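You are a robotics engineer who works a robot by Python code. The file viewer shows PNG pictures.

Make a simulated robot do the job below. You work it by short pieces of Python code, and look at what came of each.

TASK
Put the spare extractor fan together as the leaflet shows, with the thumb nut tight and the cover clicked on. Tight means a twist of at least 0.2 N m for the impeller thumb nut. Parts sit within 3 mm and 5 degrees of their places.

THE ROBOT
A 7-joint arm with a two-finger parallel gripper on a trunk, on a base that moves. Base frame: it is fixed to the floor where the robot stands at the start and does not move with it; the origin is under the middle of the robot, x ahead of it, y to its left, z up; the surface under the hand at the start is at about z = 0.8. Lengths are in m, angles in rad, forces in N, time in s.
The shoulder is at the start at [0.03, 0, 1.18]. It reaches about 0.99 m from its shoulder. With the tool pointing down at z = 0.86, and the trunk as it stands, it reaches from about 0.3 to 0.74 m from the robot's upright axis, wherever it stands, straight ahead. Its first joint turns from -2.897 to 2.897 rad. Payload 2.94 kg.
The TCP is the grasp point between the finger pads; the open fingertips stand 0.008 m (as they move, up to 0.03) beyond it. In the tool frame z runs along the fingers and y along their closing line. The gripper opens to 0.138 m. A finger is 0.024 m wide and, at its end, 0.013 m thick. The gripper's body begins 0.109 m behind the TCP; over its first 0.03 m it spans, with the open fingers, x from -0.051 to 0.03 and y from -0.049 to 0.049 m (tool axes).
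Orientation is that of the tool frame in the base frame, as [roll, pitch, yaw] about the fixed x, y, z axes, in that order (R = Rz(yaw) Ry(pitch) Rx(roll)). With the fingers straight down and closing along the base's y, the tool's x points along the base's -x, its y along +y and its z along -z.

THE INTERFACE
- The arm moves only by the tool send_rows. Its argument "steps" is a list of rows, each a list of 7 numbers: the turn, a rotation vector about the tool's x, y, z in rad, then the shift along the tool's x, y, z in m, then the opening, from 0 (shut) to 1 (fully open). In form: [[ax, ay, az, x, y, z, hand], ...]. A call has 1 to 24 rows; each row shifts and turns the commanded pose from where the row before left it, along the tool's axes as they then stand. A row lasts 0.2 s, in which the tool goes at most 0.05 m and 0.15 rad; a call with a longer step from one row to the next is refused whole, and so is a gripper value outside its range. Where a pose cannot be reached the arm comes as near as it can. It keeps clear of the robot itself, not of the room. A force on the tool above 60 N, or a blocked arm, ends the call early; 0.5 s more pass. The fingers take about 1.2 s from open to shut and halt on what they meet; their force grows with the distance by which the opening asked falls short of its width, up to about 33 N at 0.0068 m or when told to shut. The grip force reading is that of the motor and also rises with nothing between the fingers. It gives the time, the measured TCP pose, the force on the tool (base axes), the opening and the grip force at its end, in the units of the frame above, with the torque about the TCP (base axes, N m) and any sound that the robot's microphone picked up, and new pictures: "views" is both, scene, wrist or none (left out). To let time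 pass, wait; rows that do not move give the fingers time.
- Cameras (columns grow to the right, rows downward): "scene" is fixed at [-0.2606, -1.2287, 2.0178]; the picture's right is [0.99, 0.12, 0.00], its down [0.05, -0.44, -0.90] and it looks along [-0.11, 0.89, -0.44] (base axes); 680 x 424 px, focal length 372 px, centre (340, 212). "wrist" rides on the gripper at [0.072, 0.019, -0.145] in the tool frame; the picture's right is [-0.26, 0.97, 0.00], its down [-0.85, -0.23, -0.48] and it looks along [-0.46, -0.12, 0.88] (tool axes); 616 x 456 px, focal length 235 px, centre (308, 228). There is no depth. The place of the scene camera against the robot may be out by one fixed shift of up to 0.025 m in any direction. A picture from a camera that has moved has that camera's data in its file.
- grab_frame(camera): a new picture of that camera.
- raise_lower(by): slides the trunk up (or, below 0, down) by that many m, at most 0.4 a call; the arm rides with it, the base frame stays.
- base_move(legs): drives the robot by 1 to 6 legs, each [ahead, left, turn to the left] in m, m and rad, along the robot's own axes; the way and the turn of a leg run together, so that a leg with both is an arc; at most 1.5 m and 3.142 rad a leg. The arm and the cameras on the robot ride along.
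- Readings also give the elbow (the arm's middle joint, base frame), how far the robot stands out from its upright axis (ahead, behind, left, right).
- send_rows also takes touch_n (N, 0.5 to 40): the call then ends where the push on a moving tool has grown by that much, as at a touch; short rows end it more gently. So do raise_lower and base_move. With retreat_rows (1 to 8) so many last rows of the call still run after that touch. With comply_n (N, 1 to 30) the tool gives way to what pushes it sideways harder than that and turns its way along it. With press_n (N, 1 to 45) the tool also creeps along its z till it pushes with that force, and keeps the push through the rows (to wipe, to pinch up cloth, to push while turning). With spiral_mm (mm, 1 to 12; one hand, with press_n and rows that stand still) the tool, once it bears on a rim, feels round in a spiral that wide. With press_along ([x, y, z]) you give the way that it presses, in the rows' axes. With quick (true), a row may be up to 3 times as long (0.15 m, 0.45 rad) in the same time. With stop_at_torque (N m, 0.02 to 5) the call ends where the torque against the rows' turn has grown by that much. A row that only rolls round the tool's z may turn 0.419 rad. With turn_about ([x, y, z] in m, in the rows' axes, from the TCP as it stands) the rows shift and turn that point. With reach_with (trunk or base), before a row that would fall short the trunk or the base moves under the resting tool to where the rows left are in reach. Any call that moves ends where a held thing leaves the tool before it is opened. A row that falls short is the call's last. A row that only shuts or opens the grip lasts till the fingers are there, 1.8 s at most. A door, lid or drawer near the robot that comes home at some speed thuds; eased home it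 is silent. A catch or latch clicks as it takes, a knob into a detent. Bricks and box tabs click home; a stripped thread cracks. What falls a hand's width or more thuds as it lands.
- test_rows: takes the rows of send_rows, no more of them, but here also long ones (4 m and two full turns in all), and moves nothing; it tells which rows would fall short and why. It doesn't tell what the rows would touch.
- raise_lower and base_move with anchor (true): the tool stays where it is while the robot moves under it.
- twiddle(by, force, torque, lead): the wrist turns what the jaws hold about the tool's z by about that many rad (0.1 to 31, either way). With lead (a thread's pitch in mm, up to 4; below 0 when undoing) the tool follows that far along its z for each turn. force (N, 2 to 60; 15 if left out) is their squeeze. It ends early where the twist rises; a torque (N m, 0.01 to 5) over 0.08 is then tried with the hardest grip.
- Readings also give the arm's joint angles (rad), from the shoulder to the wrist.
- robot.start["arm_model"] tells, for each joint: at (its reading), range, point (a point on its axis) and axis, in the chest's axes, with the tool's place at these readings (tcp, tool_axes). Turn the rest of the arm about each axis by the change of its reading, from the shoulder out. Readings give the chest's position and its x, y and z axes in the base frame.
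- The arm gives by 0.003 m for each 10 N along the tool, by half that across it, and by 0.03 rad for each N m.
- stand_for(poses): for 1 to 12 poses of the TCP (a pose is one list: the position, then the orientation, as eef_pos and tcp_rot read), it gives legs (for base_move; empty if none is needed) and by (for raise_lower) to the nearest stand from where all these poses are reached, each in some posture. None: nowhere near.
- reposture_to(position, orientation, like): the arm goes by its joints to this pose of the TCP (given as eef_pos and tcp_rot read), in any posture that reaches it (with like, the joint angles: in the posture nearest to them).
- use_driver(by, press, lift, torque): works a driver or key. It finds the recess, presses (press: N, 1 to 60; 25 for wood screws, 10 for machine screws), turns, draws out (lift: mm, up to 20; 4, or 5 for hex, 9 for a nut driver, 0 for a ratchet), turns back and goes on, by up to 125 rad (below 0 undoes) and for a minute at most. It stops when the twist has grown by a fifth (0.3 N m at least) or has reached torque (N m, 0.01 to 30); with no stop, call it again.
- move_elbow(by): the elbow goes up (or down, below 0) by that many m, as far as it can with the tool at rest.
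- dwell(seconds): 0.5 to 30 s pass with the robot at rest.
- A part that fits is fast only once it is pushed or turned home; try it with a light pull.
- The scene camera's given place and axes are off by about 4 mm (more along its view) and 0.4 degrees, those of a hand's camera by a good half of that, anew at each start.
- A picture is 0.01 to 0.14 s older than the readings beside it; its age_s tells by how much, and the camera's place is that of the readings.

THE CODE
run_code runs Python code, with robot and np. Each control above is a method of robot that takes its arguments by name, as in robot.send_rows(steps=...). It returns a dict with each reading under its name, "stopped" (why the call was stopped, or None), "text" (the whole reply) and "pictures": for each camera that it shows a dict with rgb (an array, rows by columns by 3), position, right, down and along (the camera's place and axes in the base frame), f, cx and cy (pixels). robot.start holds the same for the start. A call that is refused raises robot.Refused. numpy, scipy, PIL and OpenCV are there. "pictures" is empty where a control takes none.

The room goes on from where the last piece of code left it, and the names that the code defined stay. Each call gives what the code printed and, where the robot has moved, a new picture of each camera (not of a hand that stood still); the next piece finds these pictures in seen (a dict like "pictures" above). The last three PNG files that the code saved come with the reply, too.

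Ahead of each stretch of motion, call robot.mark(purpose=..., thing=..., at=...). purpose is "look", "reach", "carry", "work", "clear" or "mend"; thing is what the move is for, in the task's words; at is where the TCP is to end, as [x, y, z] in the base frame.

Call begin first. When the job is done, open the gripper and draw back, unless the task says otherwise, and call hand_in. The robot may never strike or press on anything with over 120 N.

Request:
begin()

```text
The code runs in /workdir/runs/start0.
clock: 0.0
eef_pos: [0.4004, 0.1651, 1.1494]
tcp_rot: [3.142, 0.0, -3.141]
wrist_force: [0.4, 0.0, 0.9]
moment: [-0.02, 0.03, -0.02]
gripper_width: 0.1378
grip_force: 0.0
joint angles: [-0.827, 0.115, -0.44, 1.888, 0.054, 1.148, 0.368]
elbow: [0.0891, 0.0433, 1.5345]
trunk travel left (down, up): [-0.4, 0.054]
robot x, y, heading: [-0.0029, -0.0015, -0.001]
stands out: [0.451, 0.283, 0.283, 0.283]
chest position: [0.0004, -0.0, 1.1803]
chest axes: [[1.0, 0.0, 0.0], [0.0, 1.0, 0.0], [0.0, 0.0, 1.0]]
at 0 s; pictures: scene, wrist
```

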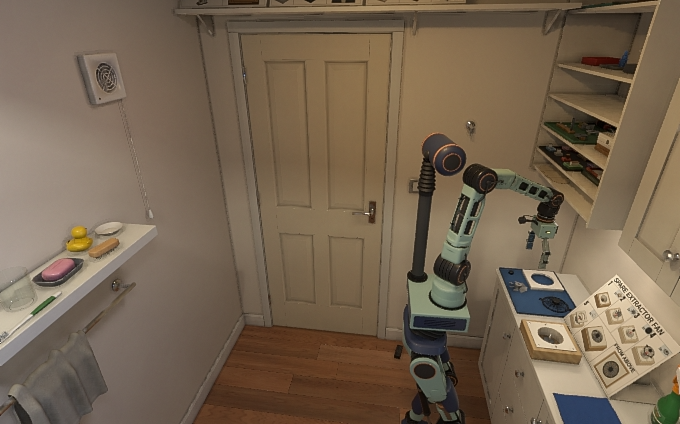

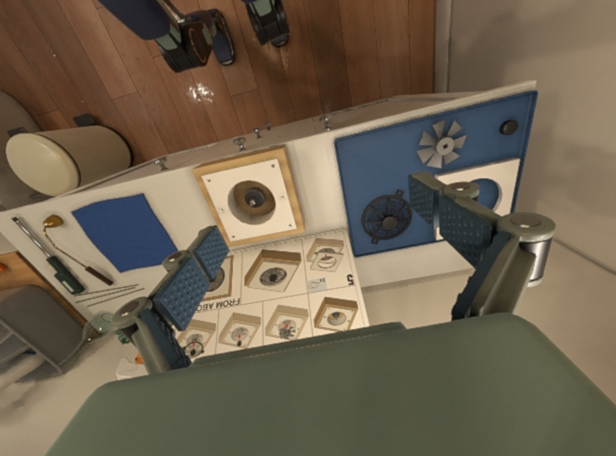

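```python
from PIL import Image
import cv2, json
print({k:(v if k not in('pictures','text') else '') for k,v in robot.start.items()})
P=robot.start['pictures']
for k,p in P.items():
    print(k,{a:b for a,b in p.items() if a!='rgb'})
def crop(p,box,s,name):
    im=Image.fromarray(p['rgb']).crop(box); im=im.resize((int(im.width*s),int(im.height*s)),Image.LANCZOS); im.save(name); return im
crop(P['scene'],(480,240,680,424),6,'a.png')
crop(P['wrist'],(160,70,560,380),3.5,'b.png')
```

```text
{'stopped': None, 'text': '', 'clock': 0.0, 'eef_pos': [0.4004, 0.1651, 1.1494], 'tcp_rot': [3.142, 0.0, -3.141], 'wrist_force': [0.4, 0.0, 0.9], 'moment': [-0.02, 0.03, -0.02], 'gripper_width': 0.1378, 'grip_force': 0.0, 'joint angles': [-0.827, 0.115, -0.44, 1.888, 0.054, 1.148, 0.368], 'elbow': [0.0891, 0.0433, 1.5345], 'trunk travel left (down, up)': [-0.4, 0.054], 'robot x, y, heading': [-0.0029, -0.0015, -0.001], 'stands out': [0.451, 0.283, 0.283, 0.283], 'chest position': [0.0004, -0.0, 1.1803], 'chest axes': [[1.0, 0.0, 0.0], [0.0, 1.0, 0.0], [0.0, 0.0, 1.0]], 'pictures': '', 'arm_model': {'at': [-0.82764, 0.11502, -0.44052, 1.88914, 0.05376, 1.14843, 0.36757], 'range': [[-2.86234, 2.86234], [-1.46608, 2.05949], [-2.56563, 2.56563], [0.03491, 2.56563], [-2.86234, 2.86234], [-2.00713, 2.00713], [-3.00197, 3.00197]], 'point': [[0.03, 0.0, -0.14], [0.03, 0.0, 0.0], [0.0384, 0.0091, 0.1073], [0.0895, 0.0432, 0.3541], [0.1972, 0.0867, 0.3393], [0.3998, 0.1648, 0.2418], [0.3999, 0.1648, 0.1718]], 'axis': [[0.0, 0.0, -1.0], [-0.7364, 0.6766, 0.0], [0.0777, 0.0846, 0.9934], [-0.3795, 0.9239, -0.049], [0.8512, 0.328, -0.4096], [-0.3595, 0.9331, 0.0001], [0.0003, 0.0002, -1.0]], 'slides': [False, False, False, False, False, False, False], 'tcp': [0.3999, 0.1648, -0.0302], 'tool_axes': [[-1.0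, -0.0001, -0.0003], [-0.0001, 1.0, 0.0002], [0.0003, 0.0002, -1.0]]}}
scene {'position': array([-0.2606, -1.2287,  2.0178]), 'right': array([0.9931, 0.1177, 0.    ]), 'down': array([ 0.0521, -0.4396, -0.8967]), 'along': array([-0.1055,  0.8904, -0.4427]), 'f': 372.2, 'cx': 340.0, 'cy': 212.0, 'age_s': 0.054}
wrist {'position': array([0.3276, 0.1843, 1.2954]), 'right': array([0.2618, 0.9651, 0.0012]), 'down': array([ 0.8485, -0.2307,  0.4763]), 'along': array([ 0.46  , -0.1237, -0.8793]), 'f': 235.2, 'cx': 308.0, 'cy': 228.0, 'age_s': 0.048}
at 0 s; pictures: a.png, b.png
```

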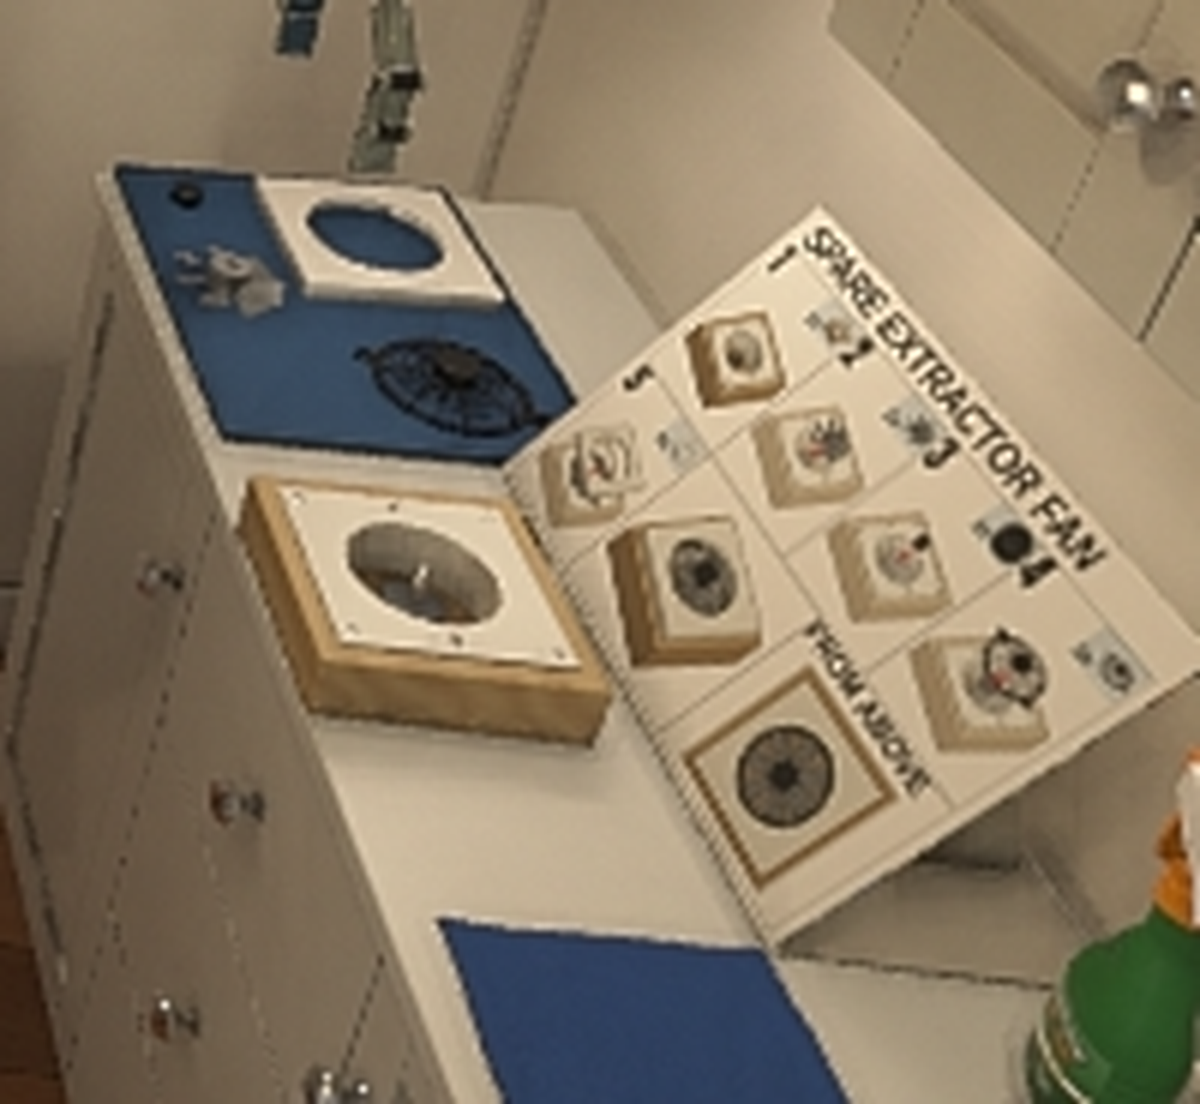

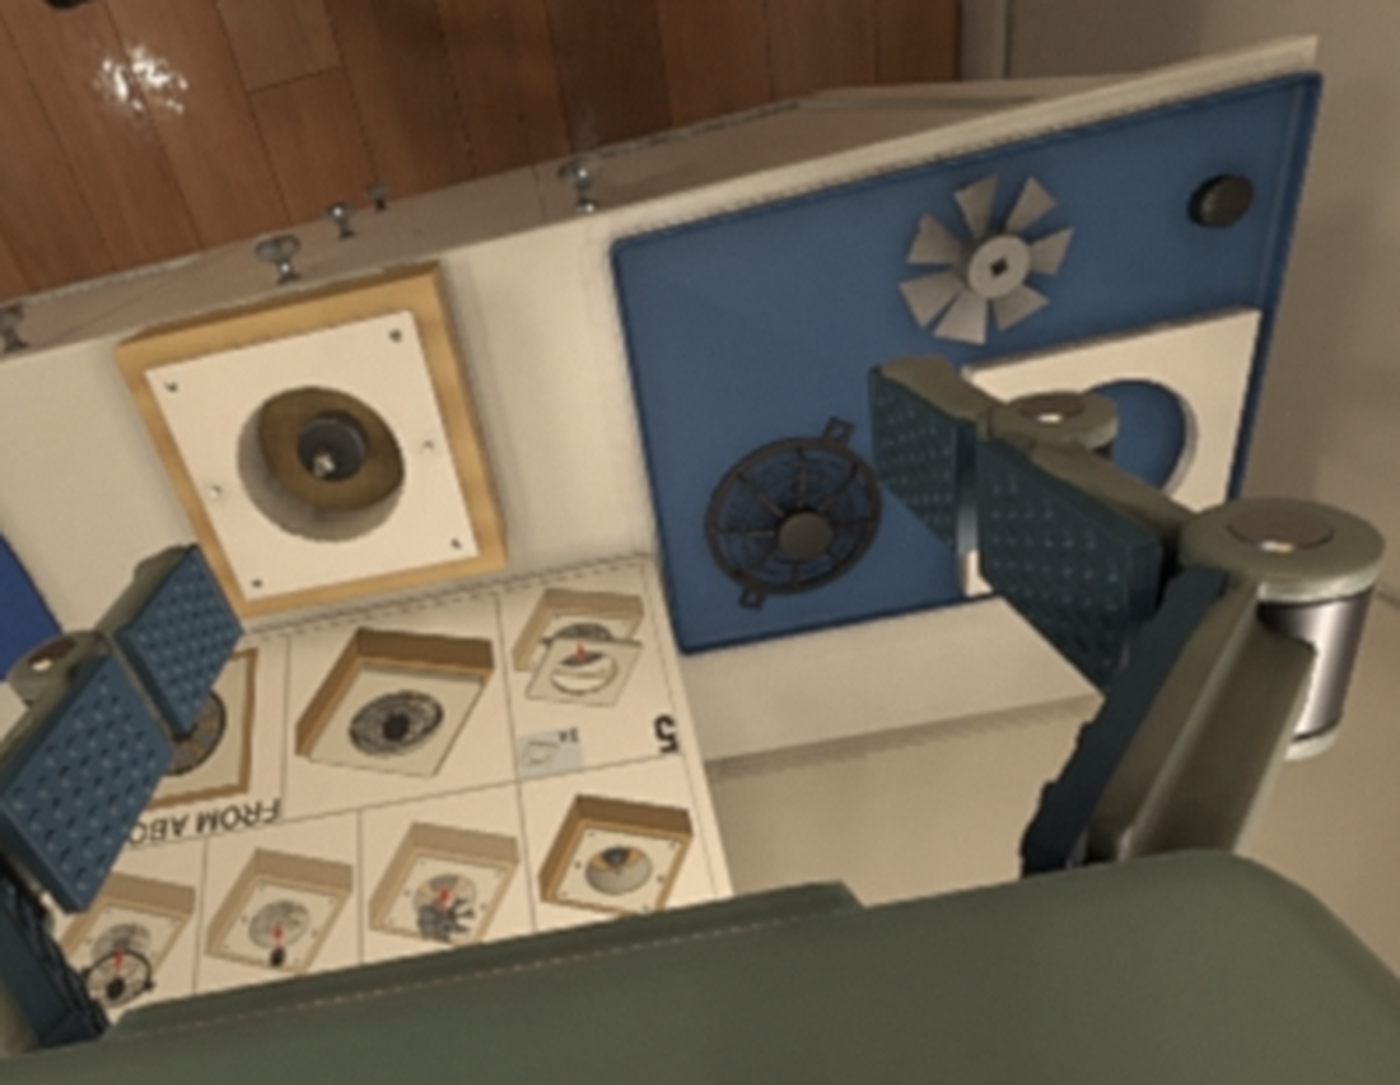

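```python
from scipy.spatial.transform import Rotation as Rot
def ray(p,u,v):
    d=p['along']+p['right']*(u-p['cx'])/p['f']+p['down']*(v-p['cy'])/p['f']; return np.array(p['position']),d/np.linalg.norm(d)
def onz(p,u,v,z):
    o,d=ray(p,u,v); return o+d*(z-o[2])/d[2]
def proj(p,X):
    X=np.asarray(X,float)-p['position']; a=X@p['along']
    return np.stack([p['cx']+p['f']*(X@p['right'])/a,p['cy']+p['f']*(X@p['down'])/a],-1)
def tri(obs):
    A=np.zeros((3,3));b=np.zeros(3)
    for p,u,v in obs:
        o,d=ray(p,u,v);M=np.eye(3)-np.outer(d,d);A+=M;b+=M@o
    X=np.linalg.solve(A,b)
    return X,[np.round(proj(p,X)-[u,v],1) for p,u,v in obs]
def ortho(p,xc,yc,z,half,res,name=None,grid=0.01,half_y=None):
    # picture up = +x, picture left = +y
    hy=half_y or half
    nx=int(2*half/res);ny=int(2*hy/res)
    xs=xc+half-(np.arange(nx)+.5)*res; ys=yc+hy-(np.arange(ny)+.5)*res
    X,Y=np.meshgrid(xs,ys,indexing='ij')
    uv=proj(p,np.stack([X,Y,np.full_like(X,z)],-1)).astype(np.float32)
    im=cv2.remap(p['rgb'],uv[...,0],uv[...,1],cv2.INTER_CUBIC)
    im=np.ascontiguousarray(im)
    if grid:
        for g in np.arange(np.ceil((xc-half)/grid),np.floor((xc+half)/grid)+1)*grid:
            r=int((xc+half-g)/res); cv2.line(im,(0,r),(12,r),(255,0,0),1); cv2.putText(im,'%.3f'%g,(14,r+4),0,0.4,(255,0,0),1)
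        for g in np.arange(np.ceil((yc-hy)/grid),np.floor((yc+hy)/grid)+1)*grid:
            c=int((yc+hy-g)/res); cv2.line(im,(c,0),(c,12),(255,0,0),1); cv2.putText(im,'%.3f'%g,(c-18,24),0,0.4,(255,0,0),1)
    if name: Image.fromarray(im).save(name)
    return im
W0=P['wrist'];S0=P['scene']
ortho(W0,0.55,0.15,0.80,0.3,0.0007,'a.png',0.05,0.5)
ortho(S0,0.55,0.15,0.80,0.3,0.0007,'b.png',0.05,0.5)
def w(u,v): return (W0,160+u/3.5-0.5,70+v/3.5-0.5)
def s(u,v): return (S0,480+u/6-0.5,240+v/6-0.5)
for n,a,b in [('nut',(1224,200),(187,190)),('guardknob',(803,535),(458,368)),('shaft',(324,465),(422,568)),('pegL',(428,445),(393,505)),('pegR',(214,491),(456,638)),('imp',(998,267),(230,262)),('tray corner',(615,243),(225,438)),('tray c2',(1320,74),(117,167)),('scr1',(395,335),(298,497)),('scr2',(171,386),(352,628)),('scr3',(257,583),(559,654)),('cover',(1260,312),(258,180))]:
    print(n,*tri([w(*a),s(*b)]))
```

```text
nut [0.45594754 0.51422861 0.85066462] [array([ 0.8, -1.5]), array([0.5, 0.2])]
guardknob [0.5971737  0.2920312  0.84703936] [array([0.1, 1.1]), array([-0.5,  0.2])]
shaft [0.46935531 0.03416352 0.87166683] [array([0.1, 1.5]), array([-0.7,  0.1])]
pegL [0.4717097  0.09411193 0.87395151] [array([0.1, 1.1]), array([-0.5,  0.1])]
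pegR [ 0.46733151 -0.03093518  0.87238605] [array([0.1, 1.3]), array([-0.7,  0.1])]
imp [0.45816685 0.40233051 0.85629078] [array([ 0.3, -1.2]), array([0.5, 0.1])]
tray corner [0.40404022 0.21775506 0.82111312] [array([-0.1,  0.5]), array([-0.2, -0. ])]
tray c2 [0.41147842 0.56311555 0.83679396] [array([ 1.8, -2.4]), array([0.7, 0.4])]
scr1 [0.40935462 0.09665573 0.8725066 ] [array([0. , 0.2]), array([-0.,  0.])]
scr2 [ 0.40457673 -0.02710187  0.87021071] [array([0. , 0.4]), array([-0.2,  0. ])]
scr3 [ 0.53155744 -0.03420545  0.86861536] [array([0.2, 1.5]), array([-0.8,  0.2])]
cover [0.52186108 0.53907764 0.85046377] [array([ 0. , -0.1]), array([0.1, 0. ])]
at 0 s; pictures: a.png, b.png
```

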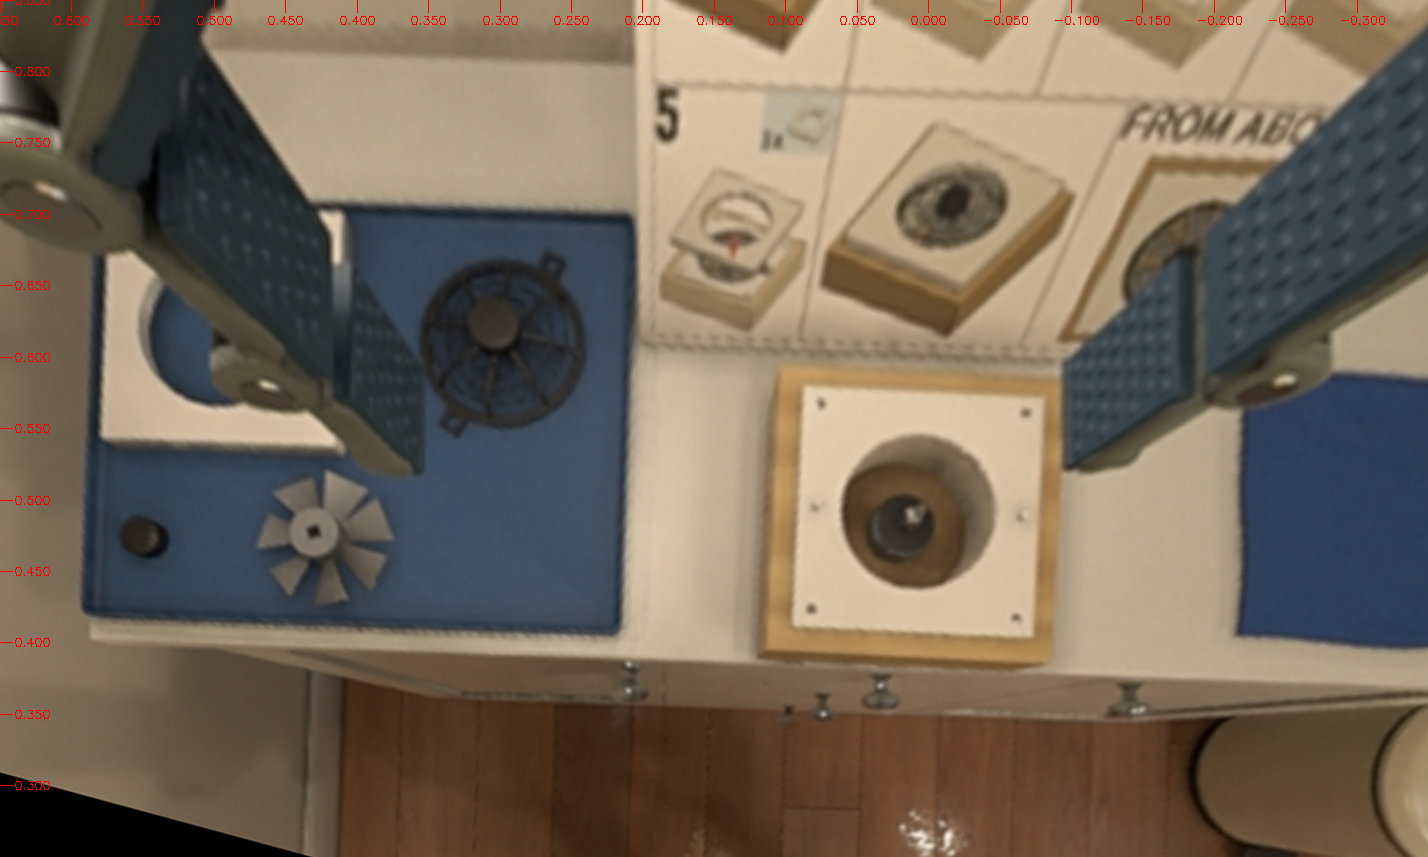

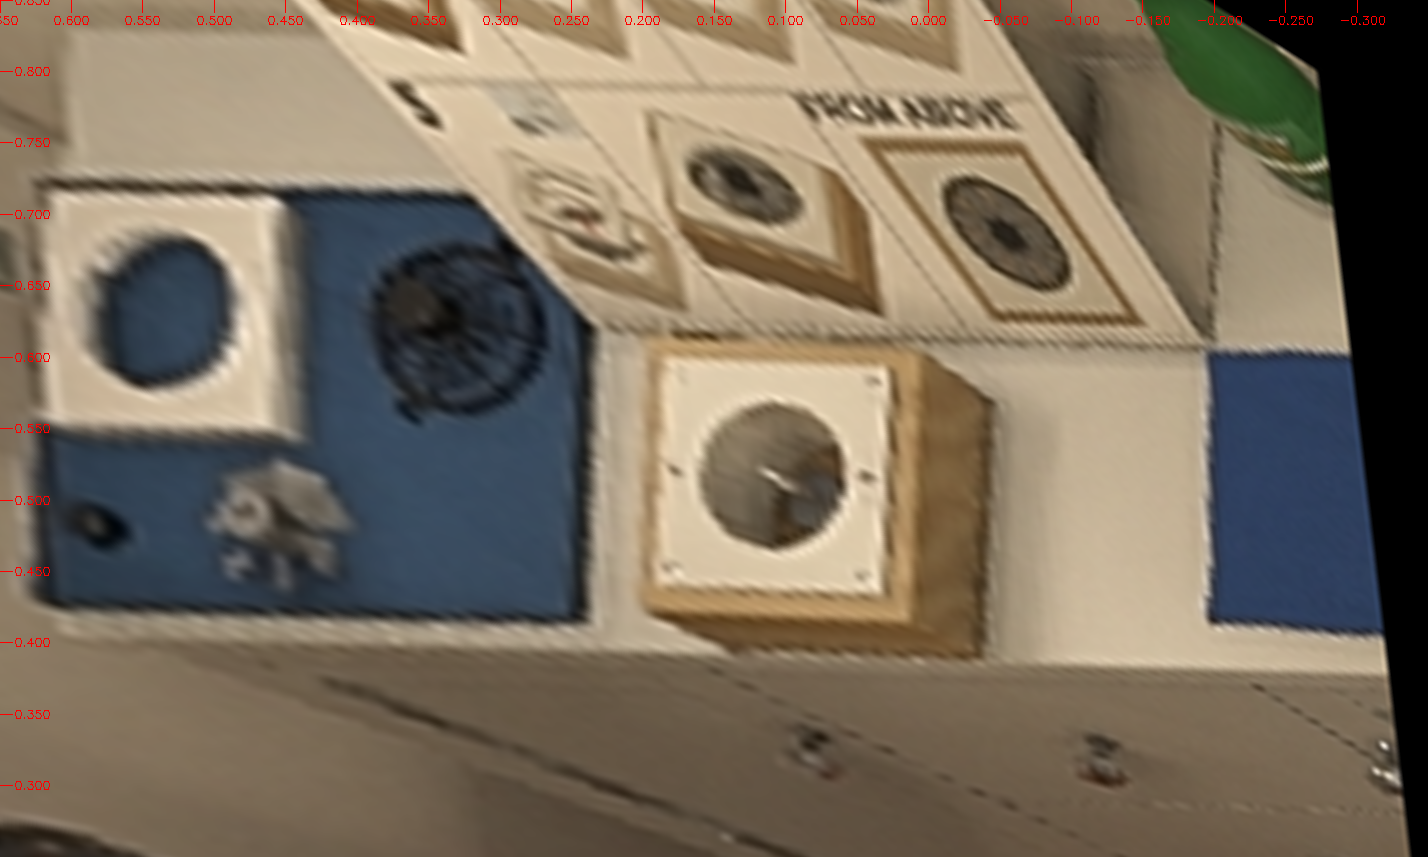

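```python
def avg(cam,n=6):
    ps=[robot.grab_frame(camera=cam) for i in range(n)]
    ps=[p['pictures'][cam] if 'pictures' in p else p for p in ps]
    q=dict(ps[0]); q['rgb']=np.clip(np.mean([p['rgb'].astype(float) for p in ps],0)+.5,0,255).astype(np.uint8); q['sd']=np.std([p['rgb'].astype(float) for p in ps],0).mean()
    return q
S0a=avg('scene');W0a=avg('wrist');print(S0a['sd'],W0a['sd'])
src=np.float32([[480+820/6,240+205/6],[480+1225/6,240+655/6],[480+775/6,240+945/6],[480+500/6,240+470/6]])-.5
H=cv2.getPerspectiveTransform(src,np.float32([[0,0],[1400,0],[1400,1000],[0,1000]]))
Image.fromarray(cv2.warpPerspective(S0a['rgb'],H,(1400,1000),flags=cv2.INTER_CUBIC)).save('a.png')
im=crop(W0a,(170,225,380,365),7,'b.png').rotate(180);im.save('b.png')
crop(W0a,(190,140,310,255),9,'c.png')
```

```text
0.6633763203415248 5.3292254620243416
at 0 s; pictures: a.png, b.png, c.png
```

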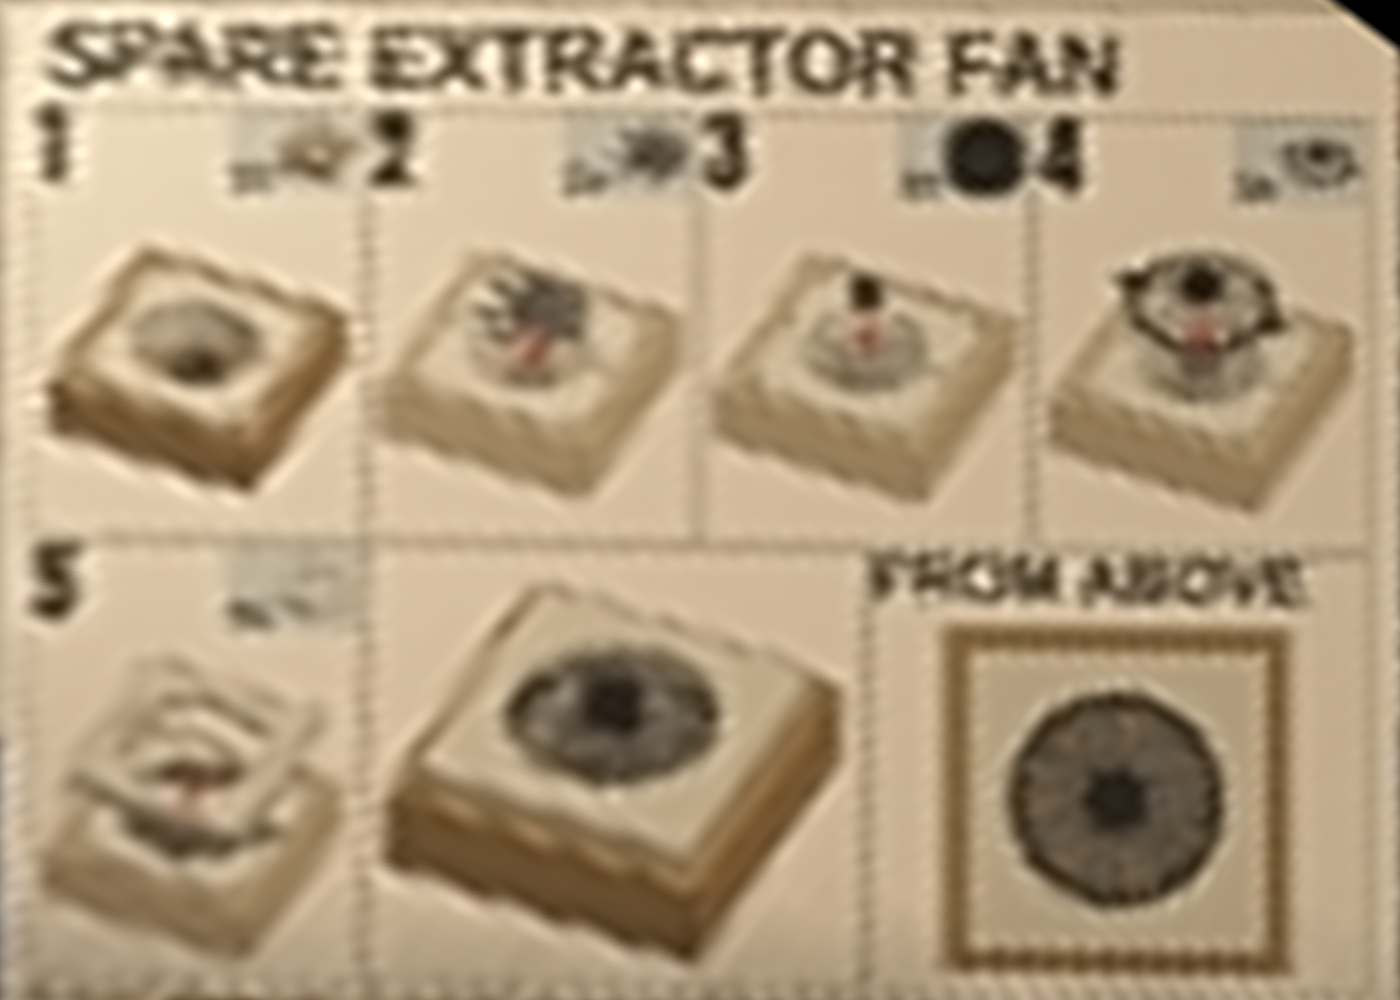

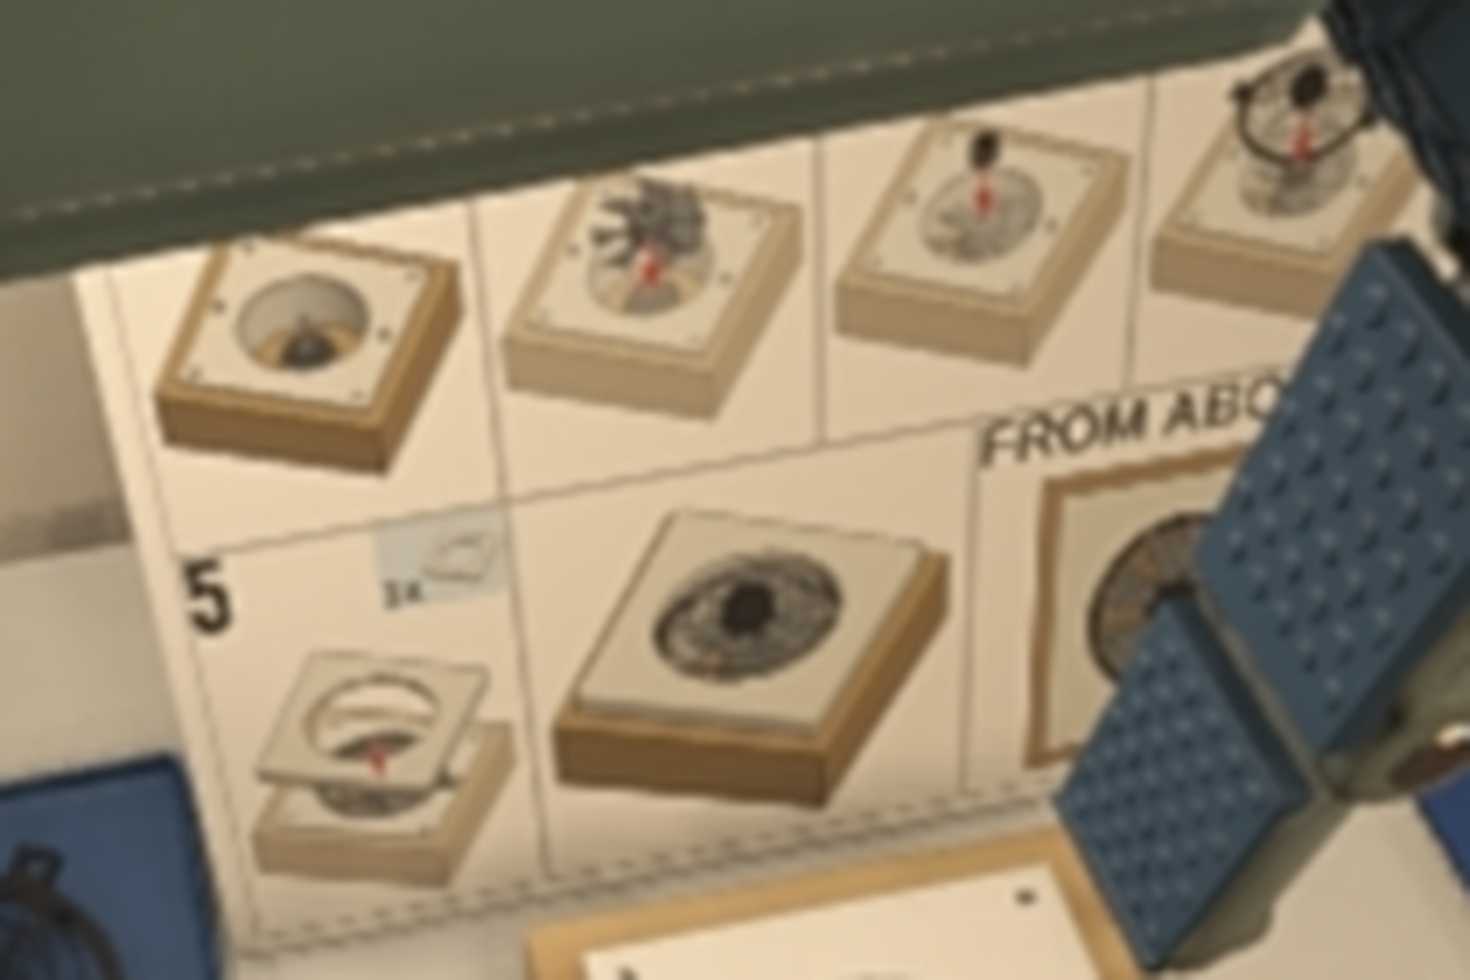

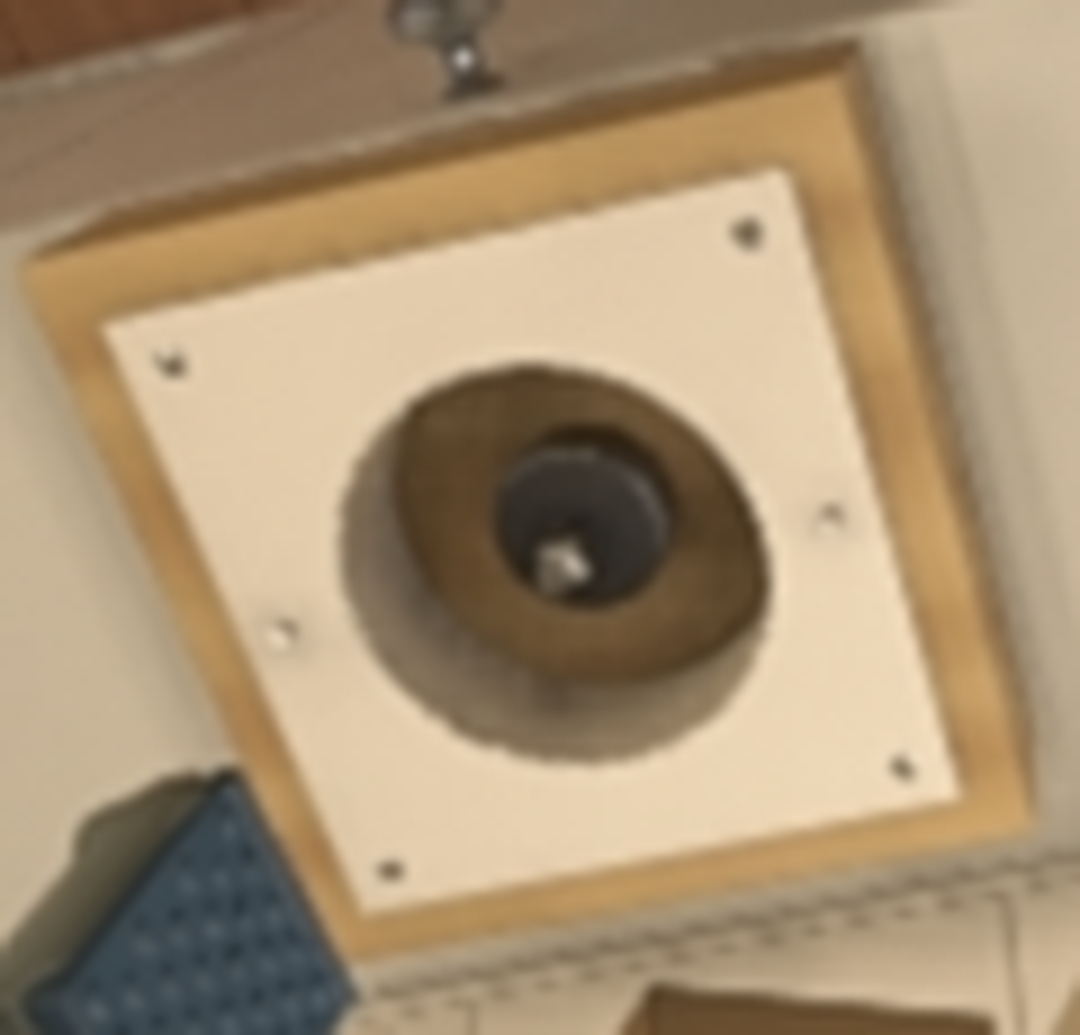

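```python
def onx(p,u,v,x):
    o,d=ray(p,u,v); return o+d*(x-o[0])/d[0]
def ony(p,u,v,y):
    o,d=ray(p,u,v); return o+d*(y-o[1])/d[1]
crop(S0a,(500,100,680,320),5,'a.png')
b=onx(S0,622,230,0.82);print(b,ony(S0,588,228,b[1]))
print('floor corner',onz(S0,480,345,0),onz(S0,385,338,0))
print('far cab front',[np.round(onx(S0,533,165,x),3) for x in (0.55,0.6,0.65,0.7)])
print('near cab',[np.round(onx(S0,619,245,x),3) for x in (0.5,0.55,0.6,0.65,0.7)])
print('leaflet top',[np.round(ony(S0,616,274,y),3) for y in (0.2,0.21,0.22)], onz(S0,563,318,0.8))
```

```text
[0.82       0.36581645 1.20904934] [0.67679675 0.36581645 1.20999458]
floor corner [0.49737814 0.82734864 0.        ] [-0.173519    0.81493764  0.        ]
far cab front [array([0.55 , 0.797, 1.355]), array([0.6  , 0.922, 1.314]), array([0.65 , 1.047, 1.273]), array([0.7  , 1.172, 1.232])]
near cab [array([ 0.5  , -0.118,  1.401]), array([ 0.55 , -0.045,  1.36 ]), array([0.6  , 0.028, 1.319]), array([0.65 , 0.101, 1.279]), array([0.7  , 0.174, 1.238])]
leaflet top [array([0.75 , 0.2  , 1.083]), array([0.757, 0.21 , 1.076]), array([0.764, 0.22 , 1.069])] [0.6192351  0.22923196 0.8       ]
at 0 s; pictures: a.png
```

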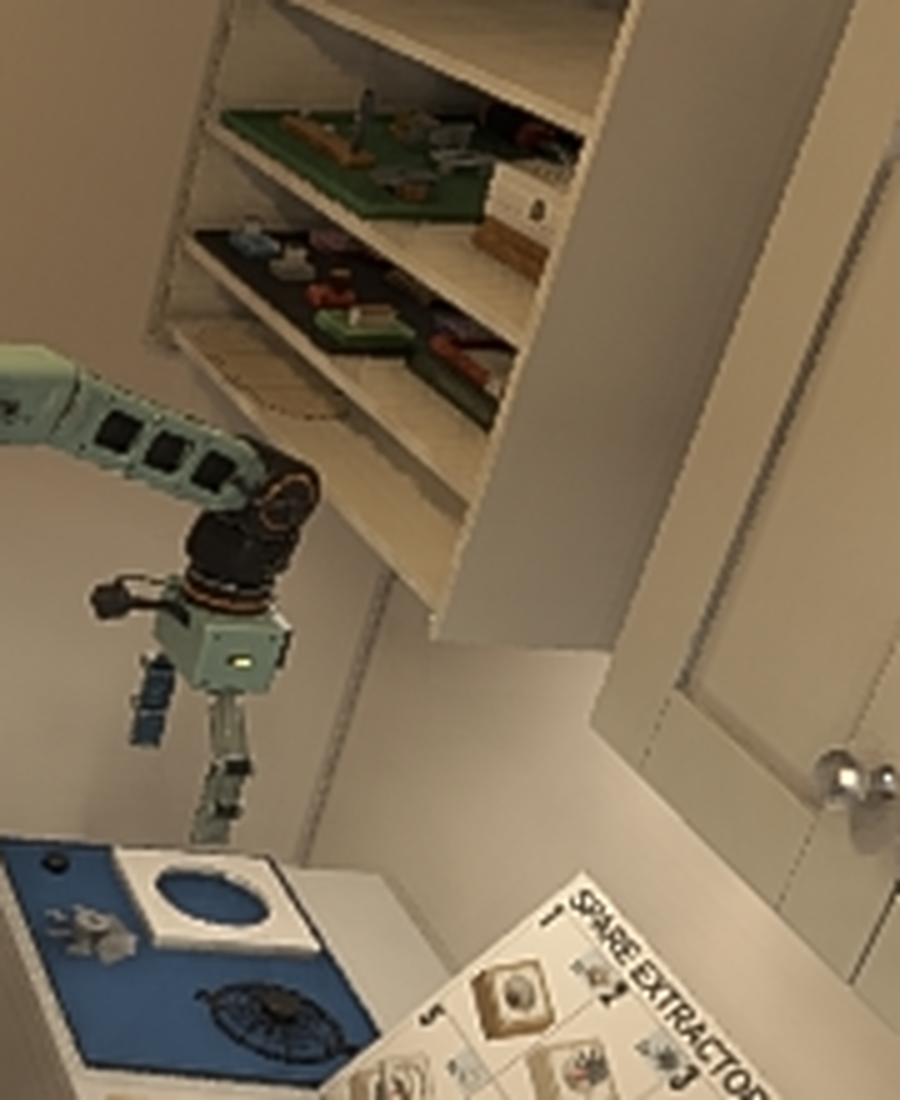

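```python
from scipy.interpolate import CubicSpline, PchipInterpolator
from scipy.spatial.transform import Slerp
ST={'r':robot.start,'cmd':None,'hand':1.0}
VIEWS={'W0':W0a}
POSE={'W0':(np.array(robot.start['eef_pos']),Rot.from_euler('xyz',robot.start['tcp_rot']))}
def Rdown(yaw_deg):
    # yaw 0: tool x = -X, y=+Y ; positive = ccw seen from above
    return Rot.from_euler('z',yaw_deg,degrees=True)*Rot.from_matrix(np.diag([-1.,1,-1]))
def cur():
    r=ST['r']; return np.array(r['eef_pos']),Rot.from_euler('xyz',r['tcp_rot'])
def yawof(R):
    y=R.as_matrix()[:,1]; return np.degrees(np.arctan2(-y[0],y[1]))
def show(r):
    ST['r']=r
    p,R=cur(); z=R.as_matrix()[:,2]
    print('t',r['clock'],'pos',np.round(p,4),'yaw %.2f'%yawof(R),'zax',np.round(z,3),'F',r['wrist_force'],'M',r['moment'],'w',r['gripper_width'],'gf',r['grip_force'],'stop',r['stopped'])
    ex=[l for l in r['text'].split('\n') if not any(l.startswith(k) for k in ('clock','eef_pos','tcp_rot','wrist_force','moment','gripper_w','grip_f','elbow','trunk','robot x','stands','chest'))]
    print('   ',' | '.join(ex))
    return r
def rows_from(poses,hands,start=None):
    p,R=start or cur(); out=[]
    for (q,Q),h in zip(poses,hands):
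        out.append([*(R.inv()*Q).as_rotvec(),*R.inv().apply(q-p),float(np.clip(h,0,1))]); p,R=q,Q
    return [[float(x) for x in r] for r in out]
def plan(wps,Rend=None,hand=None,vmax=0.04,wmax=0.13,rot_span=(0,1),hand_span=(0,1),start=None,nmin=2,blend=0.04):
    p0,R0=start or cur(); Rend=Rend if Rend is not None else R0
    pts=np.array([p0]+[np.array(w,float) for w in wps])
    # polyline with rounded corners
    path=[pts[0]]
    for i in range(1,len(pts)-1):
        a,b,c=pts[i-1],pts[i],pts[i+1]
        la,lc=np.linalg.norm(b-a),np.linalg.norm(c-b)
        A=b+(a-b)*min(blend/la,.5);C=b+(c-b)*min(blend/lc,.5)
        for t in np.linspace(0,1,12): path.append((1-t)**2*A+2*t*(1-t)*b+t*t*C)
    path.append(pts[-1]);path=np.array(path)
    sl=np.r_[0,np.cumsum(np.linalg.norm(np.diff(path,axis=0),axis=1)+1e-9)]
    rv=(R0.inv()*Rend).as_rotvec()
    h0=ST['hand'];h1=h0 if hand is None else hand
    for n in range(nmin,200):
        t=(np.arange(n)+.5)/n; k=min(.5,2.5/n)
        v=np.minimum(1,np.minimum(t,1-t)/k+.15); u=np.cumsum(v)/v.sum()
        ps=np.stack([np.interp(u*sl[-1],sl,path[:,i]) for i in range(3)],1)
        fr=np.clip((u-rot_span[0])/(rot_span[1]-rot_span[0]),0,1)
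        fh=np.clip((u-hand_span[0])/(hand_span[1]-hand_span[0]),0,1)
        rows=rows_from([(q,R0*Rot.from_rotvec(rv*f)) for q,f in zip(ps,fr)],h0+(h1-h0)*fh,(p0,R0))
        a=np.array(rows)
        if np.linalg.norm(a[:,3:6],axis=1).max()<=vmax and np.linalg.norm(a[:,:3],axis=1).max()<=wmax: return rows
def send(rows,**kw):
    for i in range(0,len(rows),24):
        r=robot.send_rows(steps=rows[i:i+24],**kw); ST['hand']=rows[i:i+24][-1][6]; show(r)
        if r['stopped']: break
    return r
def snap(name,n=6):
    VIEWS[name]=avg('wrist',n); POSE[name]=cur(); return VIEWS[name]
rows=plan([(0.43,0.07,0.99),(0.485,0.02,0.90)],Rdown(0),blend=0.08)
print(len(rows),robot.test_rows(steps=rows)['text'])
robot.mark(purpose='look',thing='fan housing shaft',at=[0.485,0.02,0.90])
send(rows)
W1=snap('W1')
crop(W1,(0,0,616,456),2.2,'a.png')
```

```text
10 every row is in reach
t 2.5 pos [0.4836 0.0187 0.8984] yaw 0.03 zax [ 0. -0. -1.] F [-0.5, 0.1, 0.5] M [0.02, 0.01, -0.03] w 0.1378 gf 0.0 stop None
    joint angles: [-0.328, 0.667, -0.354, 1.951, 0.394, 0.593, -0.288] | joints allow a turn about the tool's z of: [3.84, -4.014]
at 3 s; pictures: scene, wrist, a.png
```

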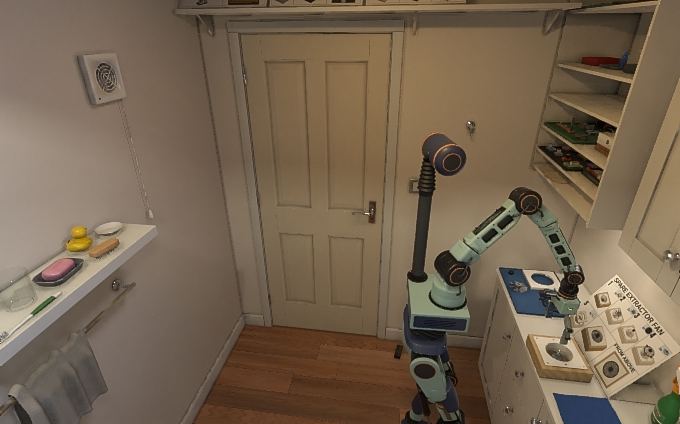

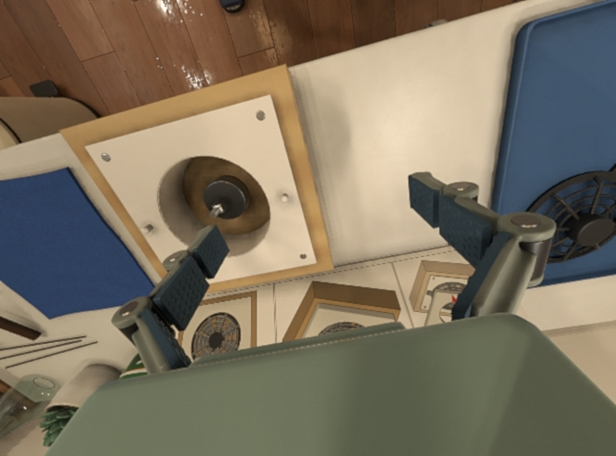

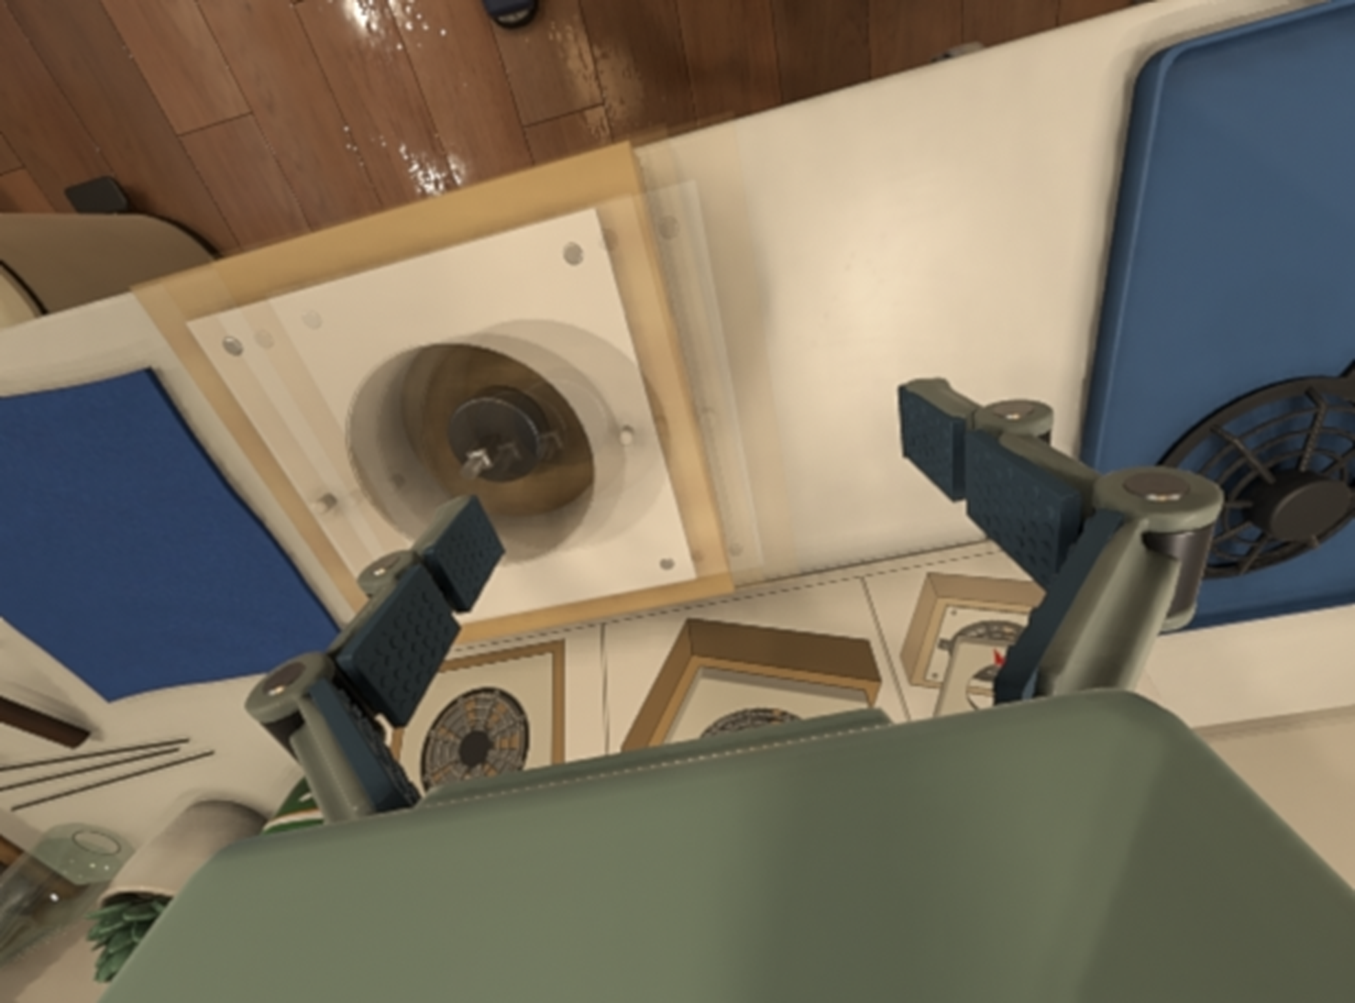

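```python
VIEWS['W1ghost']=W1
a=robot.grab_frame(camera='wrist'); print({k:v for k,v in a.items() if k not in('pictures','rgb')})
W1=snap('W1'); print(W1['sd'], np.abs(W1['rgb'].astype(float)-seen['wrist']['rgb']).mean())
S1=avg('scene')
crop(W1,(50,50,350,310),4.5,'a.png')
crop(W1,(190,170,260,240),14,'b.png')
crop(S1,(480,240,680,424),6,'c.png')
```

```text
{'stopped': None, 'text': 'taken', 'taken': ''}
6.150849129621019 3.9196630306827673
at 3 s; pictures: a.png, b.png, c.png
```

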